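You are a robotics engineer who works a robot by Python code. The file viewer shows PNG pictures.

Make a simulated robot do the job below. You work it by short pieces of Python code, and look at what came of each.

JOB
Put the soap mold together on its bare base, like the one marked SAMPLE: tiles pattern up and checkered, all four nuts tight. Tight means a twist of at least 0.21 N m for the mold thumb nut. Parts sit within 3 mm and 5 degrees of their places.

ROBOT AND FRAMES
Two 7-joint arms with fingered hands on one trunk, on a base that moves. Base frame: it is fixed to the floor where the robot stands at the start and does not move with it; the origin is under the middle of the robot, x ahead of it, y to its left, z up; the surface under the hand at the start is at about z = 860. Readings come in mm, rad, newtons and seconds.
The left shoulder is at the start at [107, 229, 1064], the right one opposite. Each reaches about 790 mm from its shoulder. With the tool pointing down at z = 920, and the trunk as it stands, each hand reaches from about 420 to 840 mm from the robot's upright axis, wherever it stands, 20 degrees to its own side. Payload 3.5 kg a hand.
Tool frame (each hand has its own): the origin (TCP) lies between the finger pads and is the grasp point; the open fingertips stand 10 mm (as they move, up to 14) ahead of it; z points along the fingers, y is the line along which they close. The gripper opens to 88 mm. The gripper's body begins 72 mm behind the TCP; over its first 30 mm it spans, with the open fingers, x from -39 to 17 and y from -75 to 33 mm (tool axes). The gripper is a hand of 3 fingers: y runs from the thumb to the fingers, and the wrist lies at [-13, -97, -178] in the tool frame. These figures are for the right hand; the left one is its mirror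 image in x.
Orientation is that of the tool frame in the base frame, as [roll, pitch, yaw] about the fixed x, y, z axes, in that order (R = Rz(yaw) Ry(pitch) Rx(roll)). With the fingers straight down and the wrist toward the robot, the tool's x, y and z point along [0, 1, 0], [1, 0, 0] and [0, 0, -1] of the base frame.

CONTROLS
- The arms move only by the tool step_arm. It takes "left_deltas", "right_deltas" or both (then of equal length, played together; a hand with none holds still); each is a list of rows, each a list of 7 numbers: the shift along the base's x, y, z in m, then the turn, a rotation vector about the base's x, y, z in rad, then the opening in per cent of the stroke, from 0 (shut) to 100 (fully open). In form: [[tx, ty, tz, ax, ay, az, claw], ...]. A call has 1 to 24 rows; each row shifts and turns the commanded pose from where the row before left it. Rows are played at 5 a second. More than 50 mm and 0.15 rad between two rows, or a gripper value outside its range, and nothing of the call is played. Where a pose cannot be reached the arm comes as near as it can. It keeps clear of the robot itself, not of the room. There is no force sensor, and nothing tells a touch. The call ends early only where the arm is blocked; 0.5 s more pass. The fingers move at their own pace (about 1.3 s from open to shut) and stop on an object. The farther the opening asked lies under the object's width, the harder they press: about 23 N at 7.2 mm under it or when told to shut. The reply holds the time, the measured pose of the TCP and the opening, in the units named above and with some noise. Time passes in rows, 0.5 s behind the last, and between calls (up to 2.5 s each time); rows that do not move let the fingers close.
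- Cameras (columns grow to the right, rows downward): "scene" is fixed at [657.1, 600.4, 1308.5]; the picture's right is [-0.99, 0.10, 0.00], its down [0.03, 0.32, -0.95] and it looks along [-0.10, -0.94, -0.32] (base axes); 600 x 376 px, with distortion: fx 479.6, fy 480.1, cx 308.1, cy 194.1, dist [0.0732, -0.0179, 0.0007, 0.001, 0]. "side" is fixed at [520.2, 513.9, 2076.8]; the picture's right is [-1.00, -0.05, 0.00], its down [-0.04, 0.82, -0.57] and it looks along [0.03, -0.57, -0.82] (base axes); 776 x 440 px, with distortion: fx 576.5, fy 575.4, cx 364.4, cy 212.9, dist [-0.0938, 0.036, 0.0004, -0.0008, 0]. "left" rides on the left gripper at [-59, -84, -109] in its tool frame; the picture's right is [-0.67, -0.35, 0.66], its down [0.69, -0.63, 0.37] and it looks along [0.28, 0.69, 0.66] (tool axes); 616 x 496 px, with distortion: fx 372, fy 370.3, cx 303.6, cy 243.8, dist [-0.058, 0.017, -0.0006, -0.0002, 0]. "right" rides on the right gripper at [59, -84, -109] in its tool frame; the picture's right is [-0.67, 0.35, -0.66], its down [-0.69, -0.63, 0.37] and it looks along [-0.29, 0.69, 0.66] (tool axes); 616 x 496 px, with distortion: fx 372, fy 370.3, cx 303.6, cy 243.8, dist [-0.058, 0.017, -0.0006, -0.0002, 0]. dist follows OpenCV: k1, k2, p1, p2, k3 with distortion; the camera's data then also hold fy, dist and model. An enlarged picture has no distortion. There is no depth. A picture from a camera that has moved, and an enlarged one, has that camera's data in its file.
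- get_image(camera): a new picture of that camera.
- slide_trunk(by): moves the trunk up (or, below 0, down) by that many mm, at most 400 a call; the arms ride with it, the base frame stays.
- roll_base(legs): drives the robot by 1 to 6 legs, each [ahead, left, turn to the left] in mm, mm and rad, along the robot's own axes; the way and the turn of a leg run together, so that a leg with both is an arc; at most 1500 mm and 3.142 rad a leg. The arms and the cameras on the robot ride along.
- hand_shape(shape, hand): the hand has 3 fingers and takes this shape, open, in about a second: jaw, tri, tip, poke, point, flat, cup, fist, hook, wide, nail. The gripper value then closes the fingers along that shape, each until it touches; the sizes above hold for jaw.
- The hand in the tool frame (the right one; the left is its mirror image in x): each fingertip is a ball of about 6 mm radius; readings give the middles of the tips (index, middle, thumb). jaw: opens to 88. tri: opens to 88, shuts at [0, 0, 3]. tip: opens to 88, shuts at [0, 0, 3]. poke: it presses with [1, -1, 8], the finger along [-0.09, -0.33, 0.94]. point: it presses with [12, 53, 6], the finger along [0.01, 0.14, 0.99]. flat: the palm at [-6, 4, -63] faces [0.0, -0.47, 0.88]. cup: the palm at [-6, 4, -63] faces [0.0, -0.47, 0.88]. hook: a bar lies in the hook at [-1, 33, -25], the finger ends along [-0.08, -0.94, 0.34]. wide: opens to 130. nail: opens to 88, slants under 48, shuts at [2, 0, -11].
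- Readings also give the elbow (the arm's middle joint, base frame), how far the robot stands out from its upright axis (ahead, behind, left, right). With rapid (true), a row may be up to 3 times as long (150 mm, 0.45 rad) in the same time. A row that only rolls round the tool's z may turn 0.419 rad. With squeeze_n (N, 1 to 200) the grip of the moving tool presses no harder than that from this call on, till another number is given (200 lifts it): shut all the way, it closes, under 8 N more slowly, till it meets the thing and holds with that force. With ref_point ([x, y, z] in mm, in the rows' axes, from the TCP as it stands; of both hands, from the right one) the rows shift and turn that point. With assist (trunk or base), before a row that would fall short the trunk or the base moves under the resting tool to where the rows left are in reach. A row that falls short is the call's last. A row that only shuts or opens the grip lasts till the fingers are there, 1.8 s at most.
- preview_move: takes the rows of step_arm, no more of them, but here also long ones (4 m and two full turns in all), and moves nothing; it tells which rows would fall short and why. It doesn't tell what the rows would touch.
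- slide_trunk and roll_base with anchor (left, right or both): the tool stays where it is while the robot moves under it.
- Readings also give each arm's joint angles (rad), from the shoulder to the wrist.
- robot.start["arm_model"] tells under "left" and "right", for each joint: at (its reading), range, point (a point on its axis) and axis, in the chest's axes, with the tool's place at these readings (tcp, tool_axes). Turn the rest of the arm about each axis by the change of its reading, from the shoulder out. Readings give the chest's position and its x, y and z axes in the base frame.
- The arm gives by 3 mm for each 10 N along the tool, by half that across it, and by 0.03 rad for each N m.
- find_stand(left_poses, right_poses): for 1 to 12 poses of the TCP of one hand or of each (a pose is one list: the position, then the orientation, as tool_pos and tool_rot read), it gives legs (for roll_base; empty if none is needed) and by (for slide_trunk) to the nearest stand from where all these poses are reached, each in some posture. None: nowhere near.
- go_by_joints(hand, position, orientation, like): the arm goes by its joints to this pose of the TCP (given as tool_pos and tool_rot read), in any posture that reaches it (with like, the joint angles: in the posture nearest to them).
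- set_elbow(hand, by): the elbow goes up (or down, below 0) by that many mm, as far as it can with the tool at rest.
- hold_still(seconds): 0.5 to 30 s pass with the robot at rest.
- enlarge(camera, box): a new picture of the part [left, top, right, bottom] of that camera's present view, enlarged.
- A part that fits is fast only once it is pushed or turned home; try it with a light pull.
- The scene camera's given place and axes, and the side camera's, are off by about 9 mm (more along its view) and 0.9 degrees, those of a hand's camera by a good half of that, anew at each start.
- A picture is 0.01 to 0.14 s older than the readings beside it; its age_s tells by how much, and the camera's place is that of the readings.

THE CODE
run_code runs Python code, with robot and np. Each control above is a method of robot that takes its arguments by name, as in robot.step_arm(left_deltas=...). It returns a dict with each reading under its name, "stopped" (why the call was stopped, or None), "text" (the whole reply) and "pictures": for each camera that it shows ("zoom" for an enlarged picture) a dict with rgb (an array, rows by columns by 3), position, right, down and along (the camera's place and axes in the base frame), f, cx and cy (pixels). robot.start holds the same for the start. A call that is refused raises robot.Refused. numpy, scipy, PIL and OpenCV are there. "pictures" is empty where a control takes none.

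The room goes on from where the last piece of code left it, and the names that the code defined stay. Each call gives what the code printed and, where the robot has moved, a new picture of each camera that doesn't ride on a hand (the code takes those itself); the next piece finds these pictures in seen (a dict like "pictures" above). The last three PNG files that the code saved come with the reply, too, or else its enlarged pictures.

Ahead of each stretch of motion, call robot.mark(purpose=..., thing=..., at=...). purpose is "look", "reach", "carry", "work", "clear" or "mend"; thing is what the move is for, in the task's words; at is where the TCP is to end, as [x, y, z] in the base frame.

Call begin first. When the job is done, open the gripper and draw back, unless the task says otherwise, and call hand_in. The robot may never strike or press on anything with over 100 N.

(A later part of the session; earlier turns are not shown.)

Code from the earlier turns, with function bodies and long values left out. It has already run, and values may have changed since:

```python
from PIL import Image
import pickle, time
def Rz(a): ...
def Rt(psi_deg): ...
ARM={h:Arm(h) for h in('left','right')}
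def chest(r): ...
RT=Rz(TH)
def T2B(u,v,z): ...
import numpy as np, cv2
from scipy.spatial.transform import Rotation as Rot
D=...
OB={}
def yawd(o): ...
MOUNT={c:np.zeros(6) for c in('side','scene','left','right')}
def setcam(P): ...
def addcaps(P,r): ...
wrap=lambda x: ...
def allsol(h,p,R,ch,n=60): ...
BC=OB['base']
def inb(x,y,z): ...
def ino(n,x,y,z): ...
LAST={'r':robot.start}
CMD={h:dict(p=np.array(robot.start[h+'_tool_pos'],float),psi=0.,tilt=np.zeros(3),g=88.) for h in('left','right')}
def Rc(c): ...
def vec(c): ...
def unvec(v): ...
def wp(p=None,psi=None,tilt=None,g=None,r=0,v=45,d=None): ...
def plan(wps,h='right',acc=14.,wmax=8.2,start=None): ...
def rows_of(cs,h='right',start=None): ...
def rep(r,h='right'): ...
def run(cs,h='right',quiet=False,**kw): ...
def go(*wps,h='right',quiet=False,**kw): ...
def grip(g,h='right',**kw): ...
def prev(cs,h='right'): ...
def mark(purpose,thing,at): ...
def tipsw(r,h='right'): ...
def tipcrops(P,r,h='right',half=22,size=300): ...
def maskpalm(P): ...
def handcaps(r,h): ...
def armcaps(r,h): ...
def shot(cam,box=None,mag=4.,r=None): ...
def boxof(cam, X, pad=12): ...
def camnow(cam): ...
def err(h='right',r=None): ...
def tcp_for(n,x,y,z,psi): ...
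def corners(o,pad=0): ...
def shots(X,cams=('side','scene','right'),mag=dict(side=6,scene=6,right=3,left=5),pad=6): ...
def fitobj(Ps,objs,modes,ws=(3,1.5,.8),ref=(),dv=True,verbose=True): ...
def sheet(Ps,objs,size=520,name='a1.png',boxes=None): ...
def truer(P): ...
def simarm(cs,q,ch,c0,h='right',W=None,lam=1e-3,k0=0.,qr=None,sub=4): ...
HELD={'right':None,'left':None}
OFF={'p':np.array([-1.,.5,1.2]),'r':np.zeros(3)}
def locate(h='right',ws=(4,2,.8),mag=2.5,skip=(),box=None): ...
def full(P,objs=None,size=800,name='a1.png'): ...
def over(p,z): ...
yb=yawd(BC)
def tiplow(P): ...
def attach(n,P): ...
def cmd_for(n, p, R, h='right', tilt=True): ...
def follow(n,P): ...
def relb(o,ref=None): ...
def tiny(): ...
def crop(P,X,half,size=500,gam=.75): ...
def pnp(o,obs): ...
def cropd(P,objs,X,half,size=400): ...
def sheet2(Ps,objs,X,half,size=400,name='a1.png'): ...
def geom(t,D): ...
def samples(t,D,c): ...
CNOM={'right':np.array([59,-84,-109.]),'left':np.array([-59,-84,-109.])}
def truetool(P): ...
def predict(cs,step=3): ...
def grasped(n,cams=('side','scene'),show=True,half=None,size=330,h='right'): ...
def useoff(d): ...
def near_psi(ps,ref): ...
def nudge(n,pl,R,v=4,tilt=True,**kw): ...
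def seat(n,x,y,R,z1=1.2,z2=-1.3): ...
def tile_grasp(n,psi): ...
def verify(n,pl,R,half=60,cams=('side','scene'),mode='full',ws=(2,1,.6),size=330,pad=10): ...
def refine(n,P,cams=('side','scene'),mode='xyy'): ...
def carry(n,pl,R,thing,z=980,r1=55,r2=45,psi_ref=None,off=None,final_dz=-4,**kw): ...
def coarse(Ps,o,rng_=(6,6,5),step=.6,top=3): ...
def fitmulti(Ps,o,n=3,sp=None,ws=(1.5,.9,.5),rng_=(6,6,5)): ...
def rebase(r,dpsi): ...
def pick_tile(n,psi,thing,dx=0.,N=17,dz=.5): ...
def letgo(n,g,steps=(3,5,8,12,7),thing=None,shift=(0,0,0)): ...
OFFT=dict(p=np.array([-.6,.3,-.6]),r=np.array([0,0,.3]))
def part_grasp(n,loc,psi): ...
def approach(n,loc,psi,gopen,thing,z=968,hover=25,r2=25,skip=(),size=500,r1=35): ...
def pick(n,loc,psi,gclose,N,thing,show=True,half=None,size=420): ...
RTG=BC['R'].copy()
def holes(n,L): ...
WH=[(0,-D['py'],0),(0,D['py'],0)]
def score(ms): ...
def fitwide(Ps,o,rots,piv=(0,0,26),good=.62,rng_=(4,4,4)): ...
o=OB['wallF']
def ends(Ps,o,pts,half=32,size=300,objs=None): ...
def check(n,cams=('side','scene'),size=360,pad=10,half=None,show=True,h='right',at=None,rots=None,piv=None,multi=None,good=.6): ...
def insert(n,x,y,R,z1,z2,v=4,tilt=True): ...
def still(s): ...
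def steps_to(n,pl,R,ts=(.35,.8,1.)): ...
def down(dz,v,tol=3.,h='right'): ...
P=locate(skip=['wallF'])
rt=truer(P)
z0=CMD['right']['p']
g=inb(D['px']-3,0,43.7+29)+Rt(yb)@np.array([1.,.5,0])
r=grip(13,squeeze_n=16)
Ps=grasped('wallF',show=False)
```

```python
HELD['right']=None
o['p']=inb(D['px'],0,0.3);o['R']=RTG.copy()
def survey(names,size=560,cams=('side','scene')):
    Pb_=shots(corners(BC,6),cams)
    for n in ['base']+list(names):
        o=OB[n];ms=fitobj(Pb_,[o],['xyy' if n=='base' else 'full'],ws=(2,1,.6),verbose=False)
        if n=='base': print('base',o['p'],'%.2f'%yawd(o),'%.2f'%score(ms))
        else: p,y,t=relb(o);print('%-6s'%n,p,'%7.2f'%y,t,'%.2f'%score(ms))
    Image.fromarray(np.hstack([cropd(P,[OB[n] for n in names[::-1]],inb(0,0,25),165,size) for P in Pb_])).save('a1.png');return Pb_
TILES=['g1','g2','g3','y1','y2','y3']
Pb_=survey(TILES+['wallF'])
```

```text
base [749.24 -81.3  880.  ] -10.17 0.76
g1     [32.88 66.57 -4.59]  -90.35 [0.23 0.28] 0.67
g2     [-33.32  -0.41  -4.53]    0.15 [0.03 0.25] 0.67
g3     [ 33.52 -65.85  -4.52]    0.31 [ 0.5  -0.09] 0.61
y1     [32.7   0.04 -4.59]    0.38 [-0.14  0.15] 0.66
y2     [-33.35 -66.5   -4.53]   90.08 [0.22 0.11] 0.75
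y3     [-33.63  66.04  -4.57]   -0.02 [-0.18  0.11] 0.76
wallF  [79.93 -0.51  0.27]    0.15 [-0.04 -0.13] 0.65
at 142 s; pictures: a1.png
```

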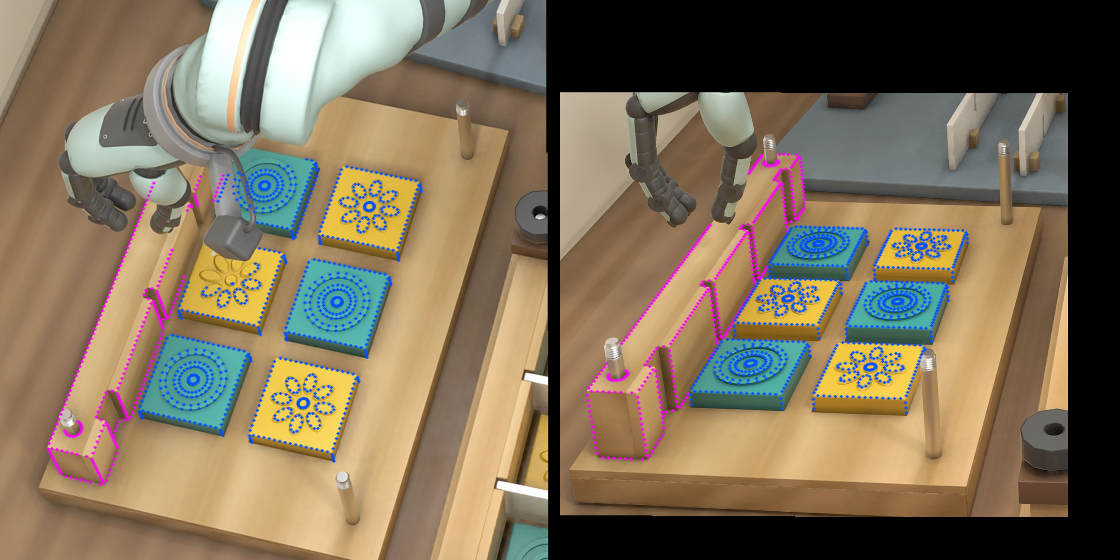

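```python
ch=chest(LAST['r']);A=ARM['right']
gN=ino('wallN',-3,0,30);pl=inb(-D['px']+3,0,102)
def trial(q,c0,wps):
    cs=plan(wps,start=c0);out=simarm(cs,q,ch,c0,sub=2)
    Q=np.array([o_[0] for o_ in out]);E=np.array([RT.T@o_[1] for o_ in out]);mg=np.minimum(Q-A.rng[:,0],A.rng[:,1]-Q)
    return cs,Q,E,mg,max(o_[2] for o_ in out),np.degrees(Rot.from_matrix(A.fk(Q[-1],ch)[1]@Rc(cs[-1]).T).magnitude())
for ps0 in (-14.2,165.8):
    Q,E,mg=allsol('right',gN,Rt(ps0),ch,80);k=(E[:,2]>990)&(mg>.1)&((E@RT)[:,1]<-250)
    Q,E,mg=Q[k],E[k],mg[k];keep=[]
    for i in np.argsort(-mg):
        if all(np.abs(Q[i]-Q[j]).max()>.45 for j in keep): keep.append(i)
    for i in keep:
        for sg in(1,-1):
            ps1=ps0+sg*180+4.0;c0=dict(p=gN,psi=ps0,tilt=np.zeros(3),g=20.)
            cs,QQ,EE,m,e,ea=trial(Q[i],c0,[wp(over(gN,1003),r=30),wp(over(pl,1003),ps1,r=20),wp(pl)])
            if e<1 and ea<.5: print(ps0,sg,Q[i],(RT.T@E[i]).round(),'->',QQ[-1],EE[-1].round(),'mg %.2f j%d'%(m.min(),m.min(0).argmin()+1),'minz %d'%EE[:,2].min(),'maxdq %.2f'%np.abs(np.diff(QQ,axis=0)).max())
tiny()
```

```text
-14.2 -1 [ 1.6   2.45 -1.56  2.29 -1.92  0.84 -2.7 ] [ 228. -466. 1153.] -> [ 2.12  0.58 -1.6   0.8  -1.8   2.7  -0.16] [ 566. -131. 1136.] mg 0.02 j6 minz 1123 maxdq 0.64
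at 142 s; pictures: none, as the robot has not moved
```

```python
def dp(cs,ch,maxstep=.42,n=110):
    layers=[]
    for c in cs:
        Q,E,mg=allsol('right',c['p'],Rc(c),ch,n);k=(E[:,2]>985)&(Q[:,0]>-.3)&(Q[:,2]<1.2);layers.append((Q[k],E[k],mg[k]))
    val=layers[0][2].copy();back=[]
    for (Q0,_,_),(Q1,_,m1) in zip(layers[:-1],layers[1:]):
        if len(Q1)==0 or len(Q0)==0: return None
        d=np.abs(Q0[:,None]-Q1[None]).max(-1);v=np.where(d<maxstep,val[:,None]-d*1e-3,-1);b=v.argmax(0);back.append(b);val=np.minimum(v.max(0),m1)
    outs=[]
    for f in(1,-1):
        vv=np.where(layers[-1][0][:,5]*f>0,val,-1);j=vv.argmax()
        if vv[j]<0: continue
        path=[j]
        for b in back[::-1]: path.append(b[path[-1]])
        path=path[::-1];outs.append((vv[j],np.array([layers[i][0][k] for i,k in enumerate(path)]),np.array([RT.T@layers[i][1][k] for i,k in enumerate(path)])))
    return outs
RES={}
for ps0 in (-14.2,165.8):
    for sg in(1,-1):
        ps1=ps0+sg*180+4.0;c0=dict(p=gN,psi=ps0,tilt=np.zeros(3),g=20.)
        cs=[c0]+plan([wp(over(gN,1003),r=30),wp(over(pl,1003),ps1,r=20),wp(pl)],start=c0)
        outs=dp(cs,ch);RES[ps0,sg]=(cs,outs)
        for v,Q,E in outs or []:
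            print(ps0,sg,'margin %.2f'%v);print(np.hstack([Q,E.round()])[[0,len(Q)//3,2*len(Q)//3,-1]])
tiny()
```

```text
-14.2 -1 margin 0.07
[[   1.6     2.45   -1.56    2.29   -1.92    0.84   -2.7   228.   -466.   1153.  ]
 [   2.46    1.87   -1.81    2.3    -2.61    2.36   -2.15  392.   -450.   1152.  ]
 [   2.44    0.96   -1.98    1.52   -2.04    2.68   -1.11  526.   -235.   1223.  ]
 [   2.13    0.58   -1.63    0.79   -1.77    2.69   -0.15  566.   -131.   1138.  ]]
at 142 s; pictures: none, as the robot has not moved
```

```python
def chest_dz(dz):
    c,R=chest(LAST['r']);Rb=Rz(.04)
    return c+Rb@[-.4*dz,0,dz],R@Rot.from_euler('y',np.radians(-.08*dz)).as_matrix()
def sched(ps0,ps1,k,z=997):
    c0=dict(p=gN,psi=ps0,tilt=np.zeros(3),g=20.);cs=[c0,dict(c0,p=over(gN,950)),dict(c0,p=over(gN,z))]
    for t in np.arange(1,17)/16: cs.append(dict(c0,p=over(gN+(pl-gN)*t**k,z),psi=ps0+(ps1-ps0)*t))
    return cs+[dict(cs[-1],p=pl),dict(cs[-1],p=pl-[0,0,60])]
t0=time.time()
for dz in (0,70,140):
  for ps0,sg in ((165.8,1),(165.8,-1),(-14.2,1),(-14.2,-1)):
    for k in (.5,2.):
        outs=dp(sched(ps0,ps0+sg*180+4.,k),chest_dz(dz),maxstep=.55,n=70)
        for v,Q,E in outs or []: print(dz,ps0,sg,k,'margin %.2f'%v,Q[0],E[0].round(),Q[-1],E[-1].round())
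print(time.time()-t0);tiny()
```

```text
0 -14.2 -1 0.5 margin 0.03 [ 1.6   2.45 -1.56  2.29 -1.92  0.84 -2.7 ] [ 228. -466. 1153.] [ 2.23  0.53 -2.15  0.88 -1.08  2.24 -0.04] [ 557. -115. 1152.]
0 -14.2 -1 2.0 margin 0.03 [ 1.6   2.45 -1.56  2.29 -1.92  0.84 -2.7 ] [ 228. -466. 1153.] [ 1.99  0.59 -1.53  0.89 -1.73  2.48  0.04] [ 577. -143. 1101.]
70 165.8 1 0.5 margin 0.30 [ 1.7   1.61 -1.89  1.47 -1.78  2.2  -0.43] [ 429. -433. 1185.] [ 2.06  0.8  -1.87  1.84 -2.37  1.35 -1.68] [ 537. -212. 1228.]
70 165.8 1 2.0 margin 0.26 [ 1.7   1.61 -1.89  1.47 -1.78  2.2  -0.43] [ 429. -433. 1185.] [ 1.84  0.84 -1.58  1.84 -2.57  1.61 -1.88] [ 549. -234. 1175.]
70 -14.2 -1 0.5 margin 0.16 [ 1.8   2.25 -2.02  2.22 -2.28  0.78 -2.45] [ 249. -490. 1190.] [ 1.89  0.35 -1.98  0.54 -1.37  2.37 -0.19] [ 538.  -93. 1143.]
70 -14.2 -1 2.0 margin 0.22 [ 1.8   2.25 -2.02  2.22 -2.28  0.78 -2.45] [ 249. -490. 1190.] [ 1.89  0.35 -1.98  0.54 -1.37  2.37 -0.19] [ 538.  -93. 1143.]
140 165.8 1 0.5 margin 0.51 [ 1.34  1.4  -1.73  1.26 -1.74  2.07 -0.41] [ 437. -419. 1208.] [ 1.92  0.62 -2.05  1.65 -2.34  1.11 -1.51] [ 516. -177. 1275.]
140 165.8 1 2.0 margin 0.48 [ 1.34  1.4  -1.73  1.26 -1.74  2.07 -0.41] [ 437. -419. 1208.] [ 1.92  0.62 -2.05  1.65 -2.34  1.11 -1.51] [ 516. -177. 1275.]
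13.162606000900269
at 142 s; pictures: none, as the robot has not moved
```

```python
mark('reach','near side wall',gN)
b4=dict(LAST['r'])
r=robot.slide_trunk(by=100);LAST['r']=r;print(r['text'])
for h in CMD: CMD[h]['p']=CMD[h]['p']+[0,0,100]
ch=chest(r)
for k in (.5,1.,2.):
    outs=dp(sched(165.8,349.8,k),ch,maxstep=.5,n=90)
    for v,Q,E in outs or []: print(k,'margin %.2f'%v,Q[0],E[0].round(),Q[-1],E[-1].round())
tiny()
```

```text
t: 143.5
left_tool_pos: [515.7, -71.6, 1374.5]
left_tool_rot: [-3.138, -0.007, 1.61]
left_width: 87.7
left_shape: jaw
left_fingertips: [[-4.6, 48.4, 2.4], [9.7, 49.9, 2.6], [0.9, -50.1, 0.3]]
left_joint angles: [2.831, 0.517, -1.66, 1.084, -1.709, 1.986, -2.677]
left_elbow: [304.3, 176.7, 1446.9]
right_tool_pos: [828.4, -95.6, 1051.0]
right_tool_rot: [-3.14, 0.006, 1.395]
right_width: 11.4
right_shape: jaw
right_fingertips: [[4.6, 12.0, 2.6], [-8.9, 11.9, 3.5], [0.0, -12.5, 3.0]]
right_joint angles: [1.548, 0.401, -0.599, 0.894, 1.126, -1.833, 1.337]
right_elbow: [500.6, -238.6, 1134.7]
trunk travel left (down, up): [-224.0, 231.0]
robot x, y, heading: [117.7, -9.7, 0.04]
stands out: [754.0, 254.0, 289.0, 322.0]
chest position: [132.0, -8.3, 1146.8]
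chest axes: [[0.9885, 0.0393, -0.1457], [-0.0396, 0.9992, 0.0006], [0.1456, 0.0052, 0.9893]]
0.5 margin 0.47 [ 1.5   1.5  -1.81  1.37 -1.74  2.1  -0.41] [ 435. -425. 1202.] [ 2.01  0.7  -2.    1.75 -2.35  1.2  -1.56] [ 526. -190. 1261.]
1.0 margin 0.47 [ 1.5   1.5  -1.81  1.37 -1.74  2.1  -0.41] [ 435. -425. 1202.] [ 2.01  0.7  -2.    1.75 -2.35  1.2  -1.56] [ 526. -190. 1261.]
2.0 margin 0.42 [ 1.5   1.5  -1.81  1.37 -1.74  2.1  -0.41] [ 435. -425. 1202.] [ 1.95  0.73 -1.92  1.75 -2.4   1.27 -1.62] [ 530. -200. 1247.]
at 144 s; pictures: scene, side
```

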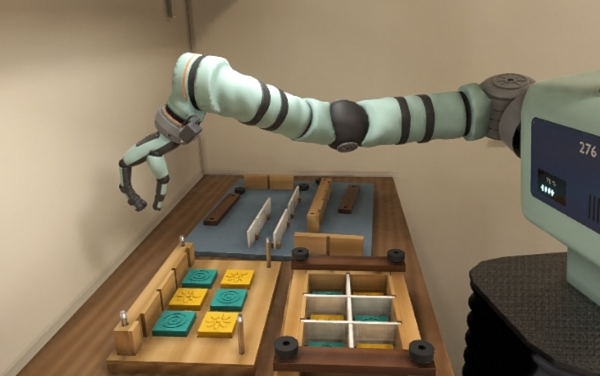

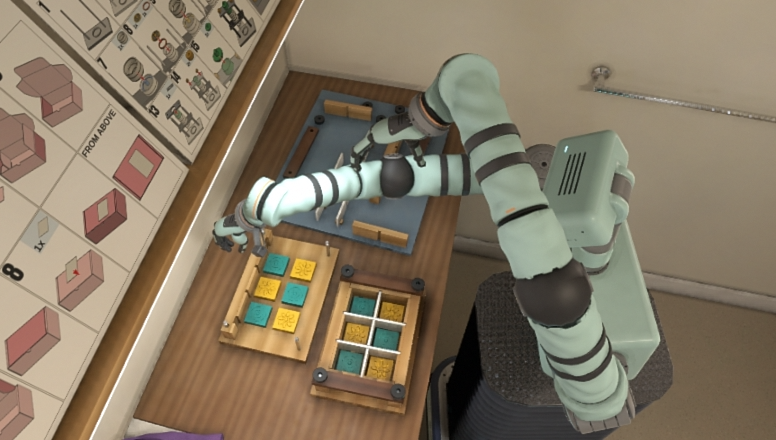

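```python
psiN=yawd(OB['wallN'])+180;gN=part_grasp('wallN',(-3,0,29),psiN)
def jpath(tp,psi,like):
    q0=np.array(LAST['r']['right_joint angles']);ch=chest(LAST['r'])
    Q,E,mg=allsol('right',tp,Rt(psi),ch,100);q1=Q[np.linalg.norm(Q-like,axis=1).argmin()];print('q1',q1)
    for t in np.linspace(0,1,9):
        pp,RR,ps,ax=A.fk(q0+(q1-q0)*t,ch);cam=pp+RR@CNOM['right']
        print((RT.T@pp).round(),'wrist',(RT.T@ps[5]).round(),'elb',(RT.T@ps[3]).round(),'cam',(RT.T@cam).round(),'toolz',(RT.T@RR[:,2]).round(1))
    return q1
q1=jpath(over(gN,975),psiN,np.array([1.6,1.5,-1.85,1.4,-1.75,2.2,-.4]));tiny()
```

```text
q1 [ 1.72  1.58 -1.89  1.4  -1.87  2.35 -0.54]
[ 829.   58. 1054.] wrist [ 732.   46. 1232.] elb [ 536. -141. 1135.] cam [ 744.  117. 1162.] toolz [ 0. -0. -1.]
[ 908.   27. 1129.] wrist [ 739.   11. 1240.] elb [ 541. -178. 1151.] cam [ 777.   79. 1177.] toolz [ 0.5 -0.1 -0.9]
[ 942.   13. 1210.] wrist [ 746.  -28. 1241.] elb [ 542. -216. 1168.] cam [ 797.   34. 1182.] toolz [ 0.8 -0.1 -0.5]
[ 931.   21. 1248.] wrist [ 752.  -73. 1236.] elb [ 536. -255. 1184.] cam [ 809.  -21. 1173.] toolz [ 1.   0.  -0.2]
[ 896.   21. 1213.] wrist [ 754. -124. 1227.] elb [ 524. -294. 1198.] cam [ 813.  -89. 1154.] toolz [ 1.   0.3 -0. ]
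[ 849.  -29. 1123.] wrist [ 752. -182. 1213.] elb [ 506. -331. 1211.] cam [ 807. -172. 1130.] toolz [ 0.8  0.5 -0.2]
[ 786. -139. 1030.] wrist [ 742. -246. 1196.] elb [ 483. -367. 1222.] cam [ 784. -267. 1108.] toolz [ 0.7  0.5 -0.6]
[ 698. -275.  978.] wrist [ 722. -313. 1176.] elb [ 453. -400. 1230.] cam [ 739. -364. 1092.] toolz [ 0.4  0.3 -0.9]
[ 592. -386.  975.] wrist [ 690. -379. 1153.] elb [ 419. -429. 1235.] cam [ 672. -450. 1084.] toolz [-0.  0. -1.]
at 144 s; pictures: none, as the robot has not moved
```

```python
def jpath(tp,psi,like,q0=None,show=True):
    q0=np.array(LAST['r']['right_joint angles']) if q0 is None else q0;ch=chest(LAST['r'])
    Q,E,mg=allsol('right',tp,Rt(psi),ch,100);q1=Q[np.linalg.norm(Q-like,axis=1).argmin()];T=[]
    for t in np.linspace(0,1,9):
        pp,RR,ps,ax=A.fk(q0+(q1-q0)*t,ch);T.append(np.r_[RT.T@pp,RT.T@ps[5],RT.T@ps[3],RT.T@(pp+RR@CNOM['right'])])
    T=np.array(T);print('q0',q0,'q1',q1)
    if show: print(T.round().astype(int))
    return q1
like=np.array([1.6,1.5,-1.85,1.4,-1.75,2.2,-.4])
for pm,psm in [(T2B(640,-300,1020),40),(T2B(620,-350,1020),75)]:
    cs=plan([wp(pm,psm,np.zeros(3),g=44)]);out=simarm(cs,LAST['r']['right_joint angles'],ch,CMD['right'])
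    q1=jpath(over(gN,985),psiN,like,out[-1][0])
tiny()
```

```text
q0 [ 0.36  1.14  0.38  1.83  2.15 -1.98  0.3 ] q1 [ 1.78  1.59 -1.93  1.4  -1.87  2.38 -0.56]
[[ 637 -298 1021  585 -380 1199  362 -455 1035  538 -325 1130]
 [ 738 -265 1041  621 -331 1193  394 -445 1058  607 -271 1114]
 [ 820 -239 1094  647 -292 1185  419 -435 1085  671 -240 1103]
 [ 852 -189 1159  665 -267 1177  435 -427 1114  718 -224 1103]
 [ 829 -121 1178  680 -258 1169  445 -422 1144  743 -218 1102]
 [ 775  -88 1121  690 -267 1163  447 -419 1173  748 -232 1089]
 [ 717 -139 1029  697 -292 1160  442 -419 1199  739 -281 1070]
 [ 657 -261  975  697 -331 1161  432 -423 1223  715 -363 1067]
 [ 592 -386  985  690 -379 1163  418 -429 1241  672 -450 1094]]
q0 [ 0.4   1.26  0.3   1.52  2.69 -2.3  -0.22] q1 [ 1.78  1.59 -1.93  1.4  -1.87  2.38 -0.56]
[[ 617 -348 1021  622 -445 1199  367 -465 1070  552 -427 1130]
 [ 711 -327 1012  654 -397 1194  393 -454 1088  606 -362 1113]
 [ 814 -332 1043  675 -357 1189  413 -444 1110  673 -329 1093]
 [ 882 -311 1121  689 -329 1183  427 -436 1133  735 -318 1095]
 [ 885 -236 1181  698 -315 1178  436 -430 1158  772 -304 1111]
 [ 832 -158 1152  703 -314 1173  438 -426 1181  778 -292 1110]
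 [ 752 -164 1056  703 -325 1168  436 -424 1204  758 -310 1086]
 [ 670 -265  983  699 -348 1166  429 -425 1224  722 -374 1071]
 [ 592 -386  985  690 -379 1163  418 -429 1241  672 -450 1094]]
at 144 s; pictures: none, as the robot has not moved
```

```python
pm=T2B(690,-230,1080)
cs=plan([wp(pm,25,np.zeros(3),g=44)]);predict(cs);assert prev(cs)
r=run(cs)
def byjoints(tp,psi,like):
    q1=jpath(tp,psi,like)
    try: r=robot.go_by_joints(hand='right',position=[float(x) for x in tp],orientation=[float(np.pi),0.,float(wrap(np.pi/2+np.radians(psi)))],like=[float(x) for x in q1])
    except robot.Refused as e: print('REFUSED',e);return None
    LAST['r']=r;CMD['right'].update(p=np.array(tp,float),psi=psi,tilt=np.zeros(3));rep(r);return r
r=byjoints(over(gN,1020),psiN,like);tiny()
```

```text
pred end [ 0.77  1.14  0.08  1.8   1.98 -2.04  0.77] elb [ 435. -417. 1072.] minz 1072 minV -416 margin 0.71 j4 err 0.0
10 every row is in reach
t146.1 p [ 636.1 -349.5 1079.8] err [-1.04  1.28 -0.2 ] rot [0.22 0.07 0.39] w 42.7 q [ 0.77  1.11  0.1   1.81  1.99 -2.08  0.78] elb [ 438. -416. 1069.] 
q0 [ 0.77  1.11  0.1   1.81  1.99 -2.08  0.78] q1 [ 1.88  1.59 -1.96  1.39 -1.98  2.54 -0.66]
[[ 685 -228 1083  613 -295 1260  436 -415 1068  582 -230 1191]
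 [ 771 -196 1119  635 -257 1257  451 -409 1097  636 -188 1184]
 [ 835 -172 1185  652 -231 1249  460 -406 1127  686 -169 1178]
 [ 848 -128 1245  668 -221 1238  463 -404 1155  722 -167 1173]
 [ 816  -76 1242  681 -226 1227  461 -405 1181  743 -180 1164]
 [ 768  -67 1164  692 -247 1218  454 -408 1205  751 -214 1143]
 [ 719 -142 1064  698 -282 1210  443 -413 1225  744 -278 1121]
 [ 661 -272 1012  698 -327 1204  429 -420 1242  719 -365 1114]
 [ 592 -386 1020  690 -379 1198  412 -429 1254  672 -450 1129]]
t150.7 p [ 512.6 -485.3 1020.2] err [-0.25  1.14  0.2 ] rot [ 0.12 -0.24  0.17] w 43.2 q [ 1.88  1.61 -1.94  1.42 -2.    2.55 -0.66] elb [ 409. -435. 1254.]
at 151 s; pictures: scene, side
```

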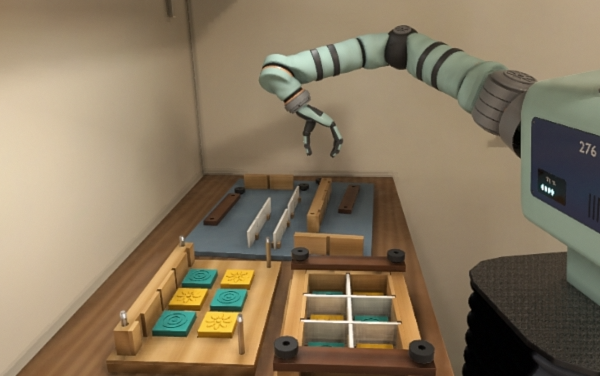

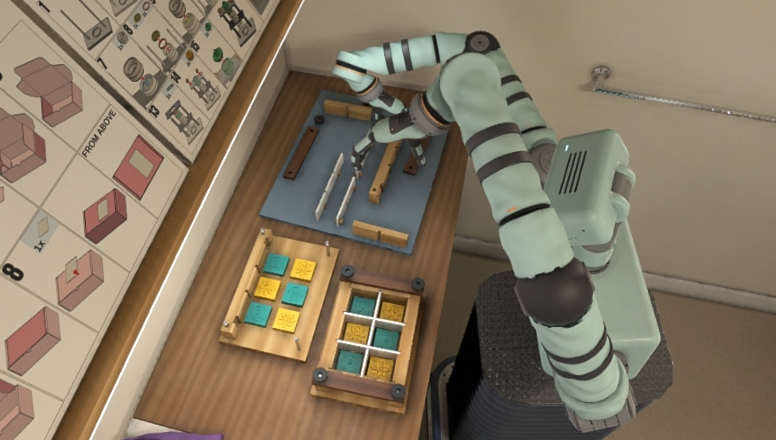

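```python
for g_ in (10.,36.,40.,62.):
    c0=dict(CMD['right'],g=g_);cs_=plan([wp(over(gN,1003),r=45),wp(over(pl,1003),psiN+184,r=20),wp(pl)],start=c0)
    print(g_,sorted(set('%.1e'%(row[6]-g_/88*100) for row in rows_of(cs_,start=c0))))
_rows_of=rows_of
def rows_of(cs,h='right',start=None):
    rows=_rows_of(cs,h,start)
    for row in rows: row[6]=round(row[6],3)
    return rows
cs=plan([wp(gN),wp(over(gN,1000),r=30),wp(over(pl,1000),psiN+184,r=20),wp(pl),wp(pl-[0,0,70])]);predict(cs);prev(cs)
useoff(OFFT);mark('reach','near side wall',gN)
r=go(wp(gN+[0,0,27]-OFF['p']))
P=locate(skip=['wallN']);refine('wallN',P);full(P,size=500)
```

```text
10.0 ['0.0e+00']
36.0 ['0.0e+00']
40.0 ['0.0e+00']
62.0 ['0.0e+00']
pred end [ 1.82  0.74 -1.78  1.75 -2.52  1.39 -1.71] elb [ 535. -215. 1216.] minz 1204 minV -434 margin 0.34 j5 err 0.0
24 every row is in reach
t152.7 p [ 514.2 -485.9  927.3] err [0.75 0.84 0.45] rot [ 0.26  0.09 -0.29] w 43.2 q [ 1.58  1.54 -1.82  1.4  -1.78  2.19 -0.44] elb [ 427. -431. 1215.] 
loc n=343/343 med=0.06 in=100% true [ 513.93 -488.32  926.68] off [ 0.48 -1.58 -0.17] [ 0.13 -0.01 -0.15] dv [-0.84  0.04  1.22] [-0.11 -0.08 -0.02]
wallN [ 517.2  -486.32  870.25] yaw -14.42 tilt [0. 0.] ['right n=267/268 med=0.07 in=99%', 'side n=268/286 med=0.07 in=93%', 'scene n=375/383 med=0.10 in=94%']
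at 153 s; pictures: scene, side, a1.png
```

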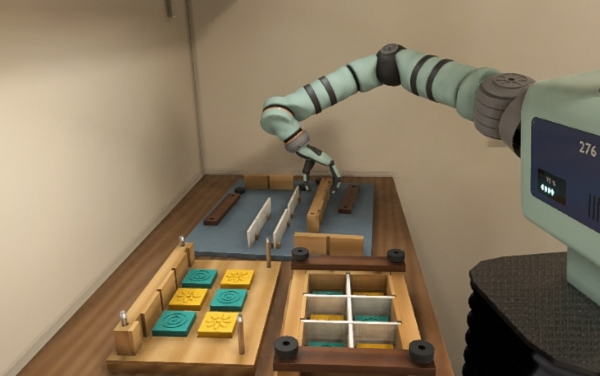

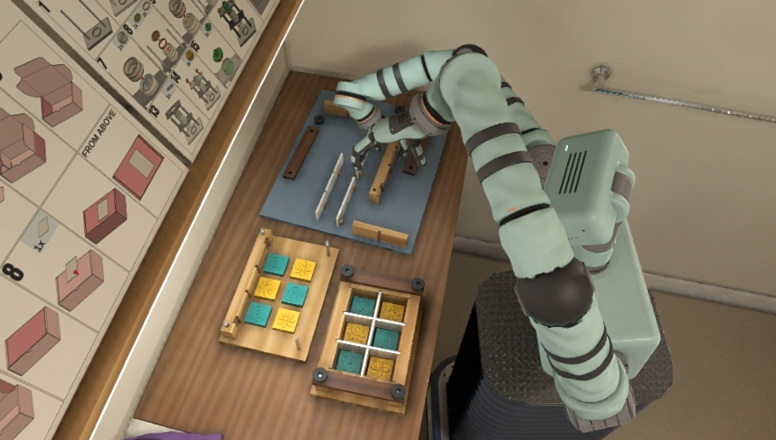

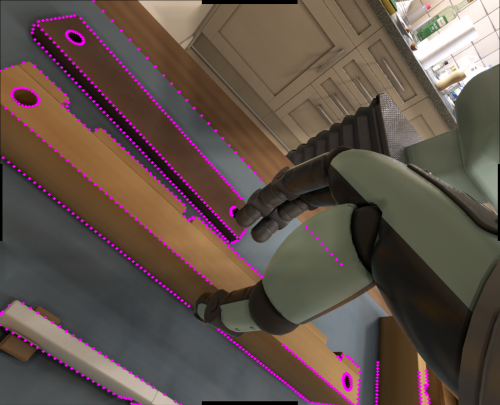

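```python
psiN=yawd(OB['wallN'])+180
g=part_grasp('wallN',(-3,0,28),psiN)+Rt(psiN)@[0,.8,0];mark('reach','near side wall',g)
go(wp(g-OFF['p'],psiN-OFF['r'][2],v=20),quiet=True)
c=dict(CMD['right'],g=12.);r=run([c,c,c],squeeze_n=20);print(r['right_fingertips'])
Ps=grasped('wallN',show=False)
```

```text
t155.1 p [ 512.4 -485.8  896.9] err [ 0.09 -1.16 -1.52] rot [ 0.26  0.09 -0.07] w 21.2 q [ 1.5   1.51 -1.8   1.39 -1.73  2.1  -0.38] elb [ 431. -430. 1200.] 
[[4.4, 15.8, 3.1], [-9.0, 17.4, 2.8], [0.1, -15.9, 3.2]]
loc n=240/240 med=0.05 in=98% true [ 512.69 -485.3   897.75] off [ 0.38 -0.66 -0.67] [0.12 0.03 0.09] dv [-0.06 -0.61 -0.16] [ 0.05 -0.01  0.03]
score 0.80 wallN [ 515.78 -486.08  870.44] yaw -13.62 tilt [-0.03 -0.95] ['right n=257/257 med=0.08 in=97%', 'side n=242/243 med=0.09 in=94%', 'scene n=275/277 med=0.06 in=99%']
in hand [ 0.05 -3.23 27.3 ] [  -1.59    0.22 -179.44]
at 155 s; pictures: scene, side
```

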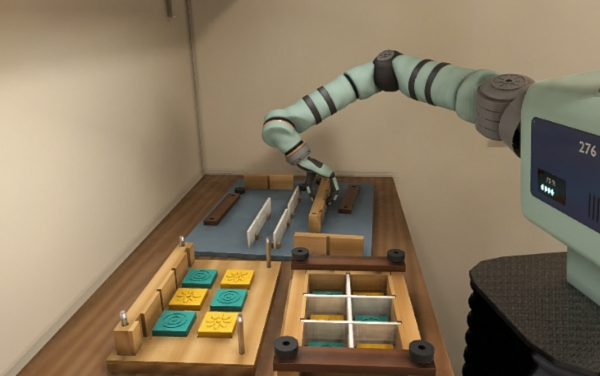

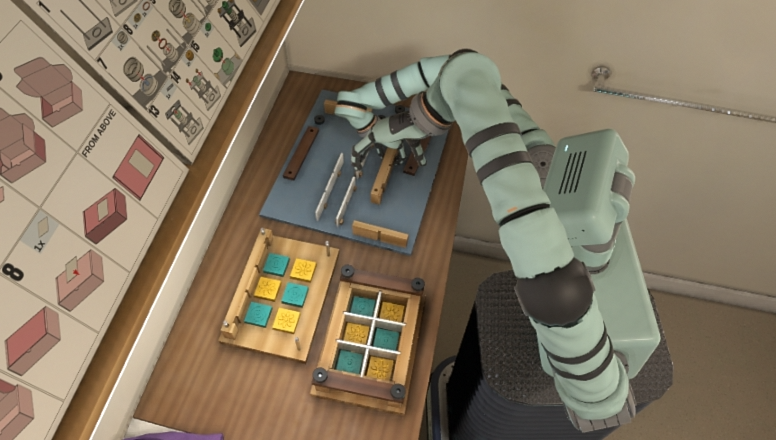

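```python
RTG=BC['R']@Rz(np.pi)
r=carry('wallN',(-D['px'],0,76),RTG,'near side wall',z=1005,r1=35,r2=18,psi_ref=350,final_dz=-76)
Ps=check('wallN',half=150,size=420);print(holes('wallN',WH),r['right_fingertips'])
```

```text
pred end [ 1.95  0.8  -1.73  1.78 -2.42  1.48 -1.82] elb [ 525. -223. 1257.] minz 1207 minV -434 margin 0.37 j6 err 0.0
24 every row is in reach
t158.4 p [ 585.8 -293.1 1005. ] err [-1.55 -1.78  0.  ] rot [-0.02  0.09  0.12] w 20.1 q [ 2.02  1.15 -1.9   1.82 -2.22  2.29 -1.09] elb [ 492. -318. 1280.] 
t161.6 p [674.5 -67.9 984.4] err [0.68 0.65 0.65] rot [-0.07  0.26 -0.47] w 19.9 q [ 1.97  0.81 -1.76  1.79 -2.4   1.46 -1.8 ] elb [ 525. -223. 1262.] 
loc n=812/827 med=0.11 in=78% true [673.29 -68.91 984.4 ] off [-0.52 -0.35  0.65] [-0.05  0.34 -0.33] dv [-0.48 -0.83  0.3 ] [-0.17  0.    0.02]
score 0.31 wallN [673.12 -68.18 953.86] yaw 168.47 tilt [-0.1  -0.49] ['right n=134/264 med=0.09 in=93%', 'side n=152/255 med=0.27 in=64%', 'scene n=147/268 med=0.16 in=86%']
[((0, 0, 0), np.float64(0.56)), ((2, 0, 0), np.float64(0.26)), ((-2, 0, 0), np.float64(0.65))]
wallN [670.34 -68.37 956.54] yaw 167.21 tilt [ 1.13 -0.46] ['right n=226/262 med=0.05 in=97%', 'side n=221/237 med=0.07 in=98%', 'scene n=245/267 med=0.04 in=97%']
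in hand [ 0.06 -3.28 27.82] [  1.66   1.42 178.45]
IN BASE wallN [-79.94  -1.2   76.54] yaw 177.38 tilt [-1.11  0.51]
[[ -74.37  120.8    74.13]
 [ -85.52 -123.19   78.95]] [[4.4, 15.8, 3.1], [-9.0, 15.5, 3.7], [1.3, -15.7, 1.7]]
at 162 s; pictures: scene, side, a1.png
```

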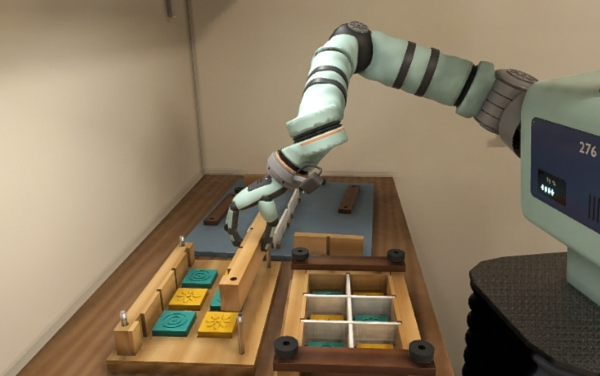

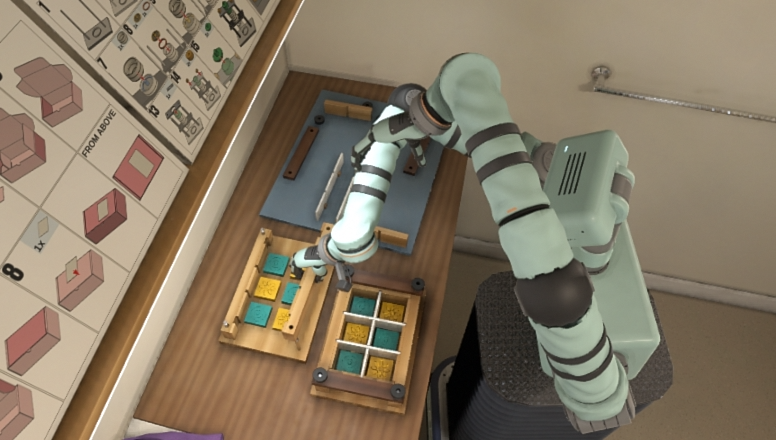

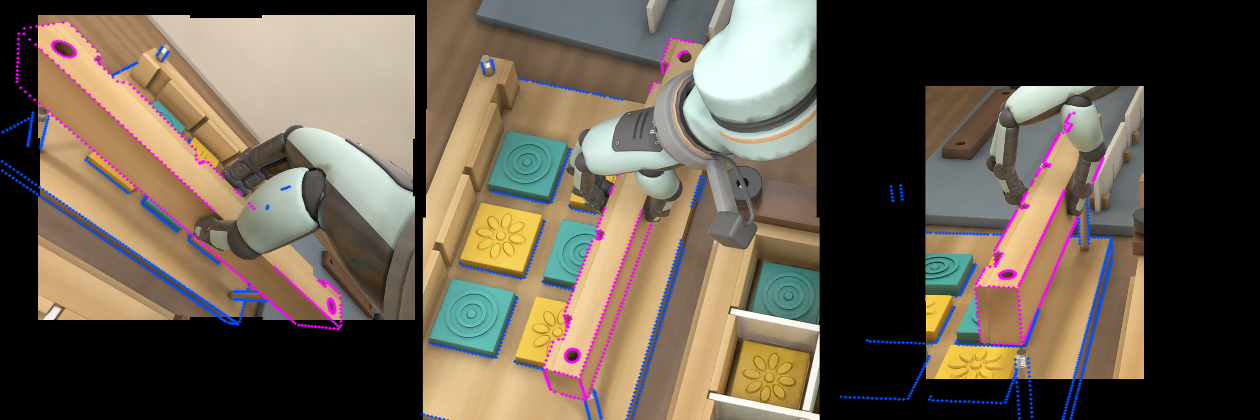

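```python
r=steps_to('wallN',(-D['px'],0,64),RTG,ts=(.15,.45,.8,1.))
Ps=check('wallN',show=False);print(holes('wallN',WH))
r=still(2.5)
Ps=check('wallN',show=False);print(holes('wallN',WH))
```

```text
step [  0.28   0.74 -12.52] 2.60 [ 1.06 -0.66  0.01]
t162.8 p [673.  -68.3 970.9] err [-1.1  -0.49 -0.33] rot [-0.01  0.11 -0.06] w 20.0 q [ 1.94  0.82 -1.76  1.82 -2.44  1.41 -1.78] elb [ 523. -230. 1256.] 
loc n=760/767 med=0.09 in=85% true [673.4  -67.93 971.11] off [-0.69 -0.13 -0.11] [ 0.    0.15 -0.07] dv [0.59 0.5  1.24] [-0.11  0.06 -0.05]
score 0.30 wallN [669.72 -67.72 941.49] yaw 170.58 tilt [-0.06  0.58] ['right n=126/265 med=0.16 in=89%', 'side n=181/258 med=0.25 in=66%', 'scene n=157/271 med=0.16 in=85%']
[((0, 0, 0), np.float64(0.51)), ((2, 0, 0), np.float64(0.85))]
wallN [670.69 -68.45 943.28] yaw 171.19 tilt [0.78 0.2 ] ['right n=251/255 med=0.05 in=100%', 'side n=271/276 med=0.06 in=97%', 'scene n=260/272 med=0.05 in=99%']
in hand [-1.38 -3.21 27.75] [  1.64   2.76 179.55]
IN BASE wallN [-79.59  -1.21  63.28] yaw -178.64 tilt [-0.77 -0.22]
[[ -82.47  120.89   61.63]
 [ -76.7  -123.31   64.94]]
t165.3 p [673.  -68.4 971.1] err [-1.1  -0.59 -0.13] rot [-0.01  0.11 -0.06] w 19.5 q [ 1.94  0.82 -1.76  1.82 -2.44  1.41 -1.78] elb [ 523. -230. 1256.] 
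loc n=767/775 med=0.09 in=85% true [673.4  -67.9  971.34] off [-0.7  -0.09  0.12] [-0.    0.13 -0.11] dv [0.59 0.49 1.24] [-0.11  0.08 -0.05]
score 0.79 wallN [670.51 -67.3  943.44] yaw 171.85 tilt [-0.23  0.07] ['right n=253/255 med=0.07 in=100%', 'side n=265/273 med=0.10 in=97%', 'scene n=252/275 med=0.06 in=98%']
in hand [-0.31 -3.57 27.83] [  -1.89   -1.17 -179.72]
IN BASE wallN [-79.97  -0.12  63.44] yaw -177.98 tilt [ 0.23 -0.06]
[[ -84.28  121.95   63.93]
 [ -75.67 -122.19   62.95]]
at 165 s; pictures: scene, side
```

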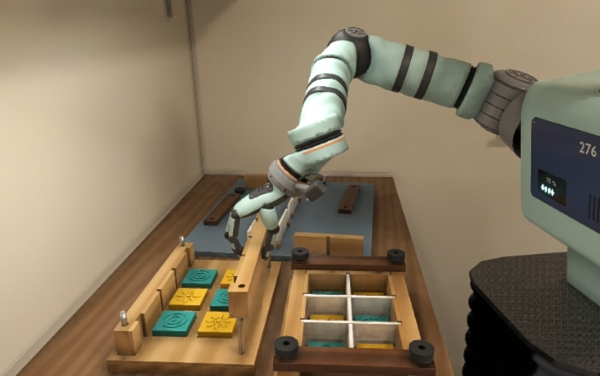

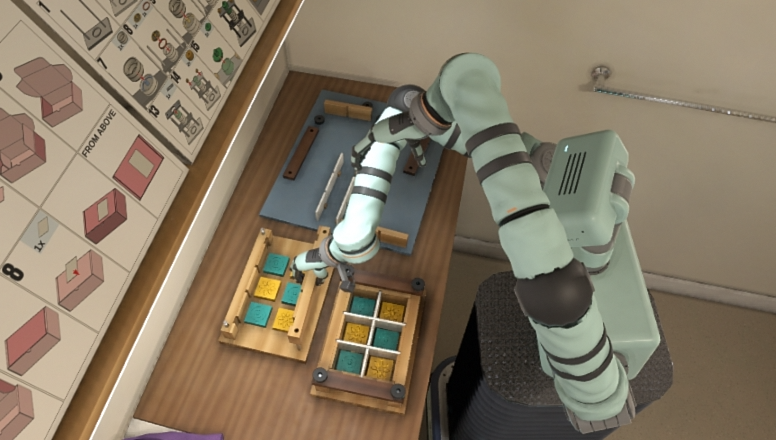

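```python
r=steps_to('wallN',(-D['px'],0,62.2),RTG,ts=(.2,.5,.8,1.,1.))
Ps=check('wallN',show=False);print(holes('wallN',WH))
```

```text
step [ 0.44  0.05 -1.24] -2.01 [-0.26  0.08 -0.  ]
t166.4 p [672.5 -67.7 969.1] err [-2.04  0.06 -0.88] rot [-0.2   0.31 -0.15] w 19.5 q [ 1.94  0.81 -1.76  1.8  -2.44  1.44 -1.76] elb [ 526. -222. 1252.] 
loc n=744/764 med=0.10 in=82% true [673.44 -67.51 969.62] off [-1.1   0.24 -0.36] [-0.11  0.33 -0.14] dv [-0.08  0.4  -0.4 ] [ 0.03 -0.04  0.05]
score 0.86 wallN [670.44 -66.62 941.71] yaw 169.01 tilt [ 0.18 -0.07] ['right n=258/259 med=0.04 in=100%', 'side n=254/259 med=0.07 in=98%', 'scene n=253/265 med=0.04 in=98%']
in hand [ 0.04 -3.62 27.85] [  1.72   1.24 179.46]
IN BASE wallN [-80.16   0.54  61.71] yaw 179.17 tilt [-0.18  0.07]
[[ -78.4   122.67   61.32]
 [ -81.92 -121.6    62.1 ]]
at 166 s; pictures: scene, side
```

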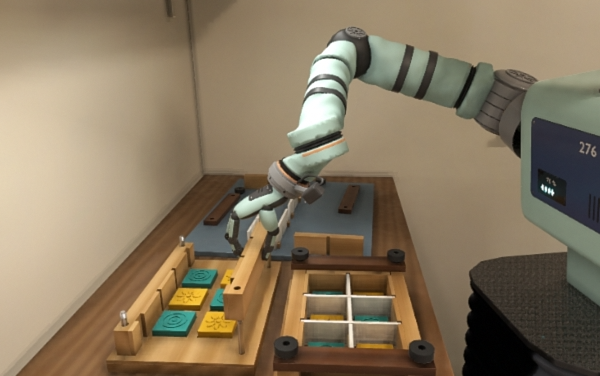

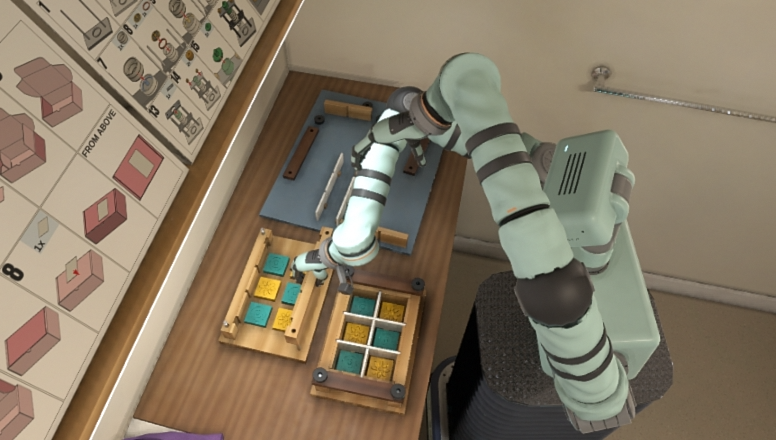

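```python
def quick(n,L,Pprev):
    o=OB[n];P=shot('right',None,2.);P['dv']=np.zeros(6);P['R'],P['C']=Pprev['R'].copy(),Pprev['C'].copy()
    d=MOUNT['right'];P['dv']=np.r_[Rot.from_matrix(P['R0'].T@P['R']).as_rotvec(),P['R0'].T@(P['C']-P['C0'])]-d;setcam(P)
    ms=fitobj([P],[o],['full'],ws=(3,1.5,.7),verbose=False);p,y,t=relb(o);print('t%.1f'%LAST['r']['t'],'%.2f'%score(ms),'yaw %.2f'%y,t,holes(n,L).ravel())
for k in range(6):
    r=robot.hold_still(seconds=.5);LAST['r']=r;quick('wallN',WH,Ps[0])
tiny()
```

```text
t166.9 0.90 yaw 179.20 [-0.03  0.07] [ -78.44  122.72   61.66  -81.83 -121.55   61.78]
t167.4 0.90 yaw 179.20 [-0.03  0.07] [ -78.43  122.72   61.65  -81.84 -121.54   61.78]
t167.9 0.91 yaw 179.20 [-0.04  0.07] [ -78.43  122.72   61.64  -81.84 -121.55   61.79]
t168.4 0.90 yaw 179.20 [-0.04  0.07] [ -78.44  122.72   61.64  -81.83 -121.55   61.8 ]
t169.0 0.90 yaw 179.60 [ 0.68 -0.77] [ -79.48  122.93   63.2   -81.14 -121.34   60.29]
t169.5 0.91 yaw 179.65 [ 0.67 -1.34] [ -79.66  122.92   63.15  -81.07 -121.35   60.26]
at 169 s; pictures: scene, side
```

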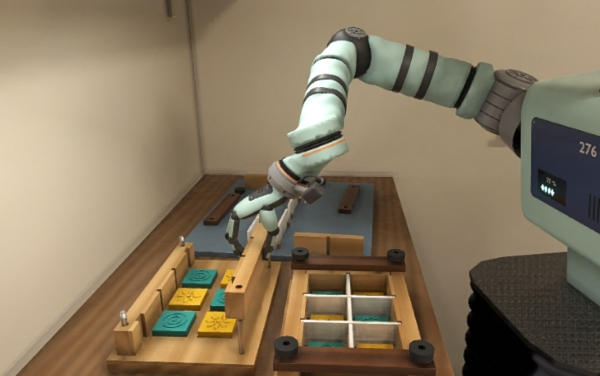

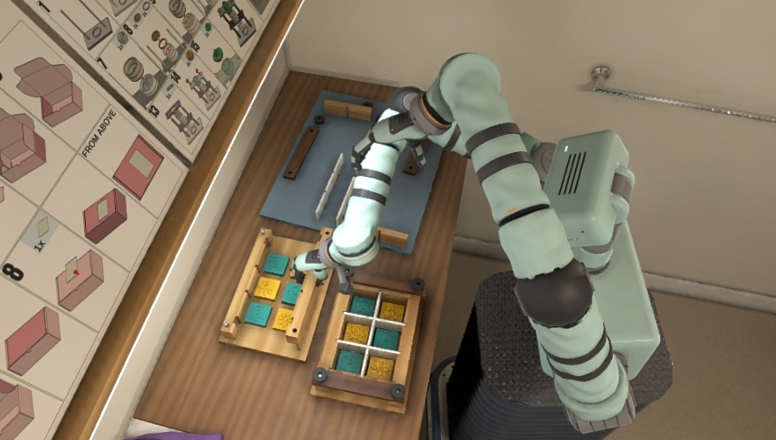

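```python
Ps=check('wallN',show=False);print(holes('wallN',WH))
r=steps_to('wallN',(-D['px'],0,61.6),RTG,ts=(.5,1.))
Ps=check('wallN',show=False);H=holes('wallN',WH);print(H)
```

```text
loc n=756/764 med=0.10 in=83% true [673.43 -67.7  969.62] off [-1.11  0.05 -0.36] [-0.16  0.33 -0.16] dv [-0.06  0.41 -0.45] [ 0.01 -0.03  0.05]
score 0.86 wallN [670.22 -66.56 941.71] yaw 169.46 tilt [-0.62  1.34] ['right n=252/254 med=0.04 in=100%', 'side n=261/265 med=0.07 in=97%', 'scene n=254/268 med=0.04 in=98%']
in hand [ 0.27 -3.86 27.85] [ -0.47  -0.1  179.95]
IN BASE wallN [-80.38   0.57  61.71] yaw 179.62 tilt [ 0.61 -1.34]
[[ -79.61  122.7    63.04]
 [ -81.15 -121.57   60.38]]
step [ 1.4  -0.5  -0.19] 0.38 [-0.37  1.43 -0.01]
t170.1 p [675.2 -68.5 971.1] err [-0.74 -0.25  1.31] rot [-0.16 -0.06 -0.12] w 20.0 q [ 1.94  0.8  -1.76  1.78 -2.41  1.43 -1.8 ] elb [ 526. -222. 1252.] 
loc n=799/804 med=0.09 in=84% true [675.69 -68.16 969.9 ] off [-0.25  0.09  0.1 ] [-0.18  0.   -0.01] dv [-1.08  0.66  0.02] [-0.03  0.12 -0.04]
score 0.85 wallN [671.88 -67.31 942.1 ] yaw 170.02 tilt [0.01 0.33] ['right n=250/254 med=0.04 in=100%', 'side n=250/252 med=0.07 in=97%', 'scene n=249/268 med=0.05 in=98%']
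in hand [ 0.19 -3.91 27.8 ] [ -0.47  -0.04 179.98]
IN BASE wallN [-78.62   0.11  62.1 ] yaw -179.81 tilt [-0.   -0.33]
[[ -79.01  122.26   62.08]
 [ -78.22 -122.03   62.11]]
at 170 s; pictures: scene, side
```

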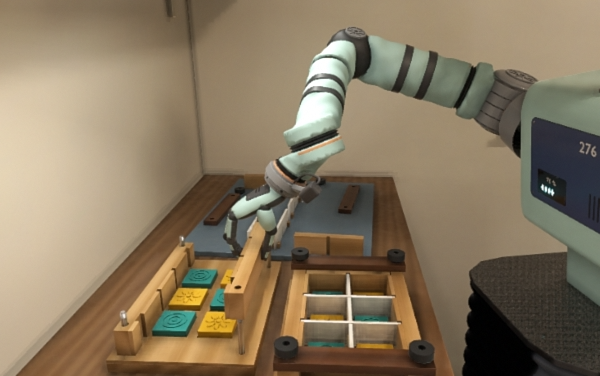

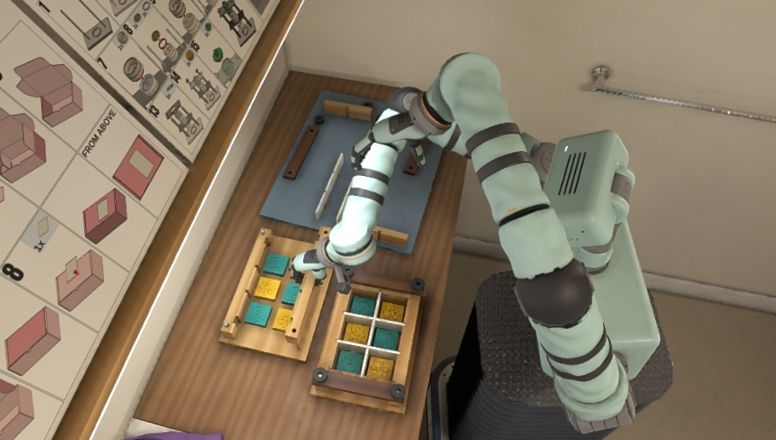

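```python
def enter(n,x,y,R,z1,dzs,gain=1.):
    a,ps_,tl_=cmd_for(n,inb(x,y,z1),R);c0=CMD['right'];a[:2]=c0['p'][:2]+gain*(a[:2]-c0['p'][:2])
    c1=dict(c0,p=a,psi=near_psi(ps_,c0['psi']),tilt=tl_);print('corr',a-c0['p'],'%.2f'%(c1['psi']-c0['psi']),np.degrees(tl_-c0['tilt']))
    return run([c1]+[dict(c1,p=a+[0,0,-d]) for d in dzs])
r=enter('wallN',-D['px'],0,RTG,61.6,(1,3,5),gain=.85)
Ps=check('wallN',show=False);H=holes('wallN',WH);print(H)
```

```text
corr [-0.69  0.01 -0.52] -0.18 [ 0.06  0.32 -0.  ]
t171.4 p [675.2 -67.5 964. ] err [-0.05  0.74 -0.27] rot [-0.13  0.14 -0.33] w 20.0 q [ 1.93  0.8  -1.76  1.77 -2.4   1.43 -1.79] elb [ 527. -220. 1249.] 
loc n=797/801 med=0.10 in=83% true [674.85 -68.3  964.44] off [-0.4  -0.06  0.17] [-0.15  0.18 -0.33] dv [0.88 0.66 0.31] [-0.01 -0.01 -0.02]
score 0.87 wallN [670.9  -67.42 936.61] yaw 169.78 tilt [-0.11 -0.23] ['right n=255/256 med=0.03 in=100%', 'side n=243/243 med=0.05 in=98%', 'scene n=247/265 med=0.04 in=99%']
in hand [ 0.16 -3.8  27.87] [   0.39    0.21 -179.75]
IN BASE wallN [-79.56  -0.17  56.61] yaw 179.94 tilt [0.11 0.23]
[[ -79.44  121.98   56.84]
 [ -79.68 -122.31   56.37]]
at 171 s; pictures: scene, side
```

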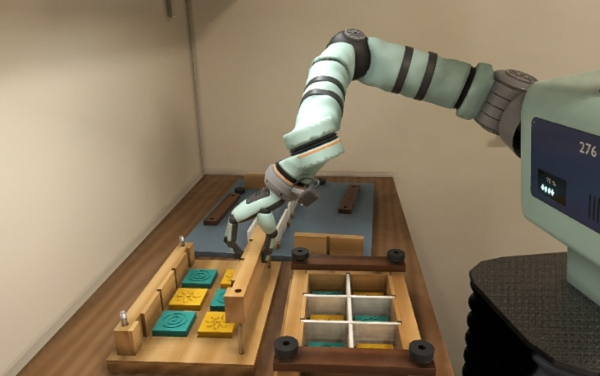

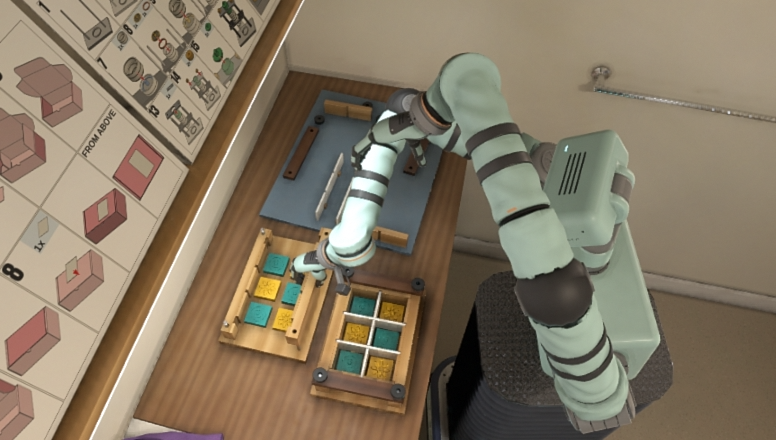

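```python
r=down(8,3)
Ps=check('wallN',show=False);H=holes('wallN',WH);print(H)
if H[:,2].max()<50.5:
    r=down(24,9)
    Ps=check('wallN',show=False);H=holes('wallN',WH);print(H)
```

```text
t172.2 p [674.9 -69.4 956.5] err [-0.35 -1.16  0.23] rot [-0.13  0.14 -0.27] w 20.0 q [ 1.92  0.79 -1.77  1.77 -2.42  1.42 -1.78] elb [ 529. -221. 1246.] 
loc n=786/792 med=0.10 in=84% true [675.18 -68.7  956.05] off [-0.07 -0.46 -0.23] [-0.15  0.18 -0.28] dv [-0.35  0.72 -0.29] [-0.07  0.01  0.  ]
score 0.86 wallN [671.23 -67.79 928.21] yaw 169.83 tilt [-0.08 -0.22] ['right n=256/256 med=0.04 in=100%', 'side n=245/246 med=0.08 in=97%', 'scene n=251/263 med=0.04 in=98%']
in hand [ 0.19 -3.82 27.87] [   0.4     0.16 -179.75]
IN BASE wallN [-79.17  -0.47  48.21] yaw 179.99 tilt [0.08 0.22]
[[ -79.16  121.67   48.37]
 [ -79.19 -122.62   48.04]]
t173.3 p [674.4 -69.1 932.2] err [-0.85 -0.86 -0.07] rot [-0.17  0.26 -0.33] w 20.0 q [ 1.88  0.77 -1.78  1.76 -2.46  1.4  -1.73] elb [ 530. -217. 1230.] 
loc n=842/850 med=0.08 in=87% true [674.32 -68.61 931.99] off [-0.92 -0.37 -0.28] [-0.17  0.2  -0.32] dv [0.88 1.19 1.05] [-0.08  0.01 -0.02]
score 0.85 wallN [670.41 -67.74 904.12] yaw 169.84 tilt [-0.12 -0.21] ['right n=248/256 med=0.04 in=100%', 'side n=251/252 med=0.07 in=96%', 'scene n=250/263 med=0.05 in=99%']
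in hand [ 0.16 -3.77 27.9 ] [   0.44    0.26 -179.7 ]
IN BASE wallN [-79.99  -0.57  24.12] yaw -179.99 tilt [0.12 0.21]
[[ -80.01  121.57   24.37]
 [ -79.98 -122.72   23.87]]
at 173 s; pictures: scene, side
```

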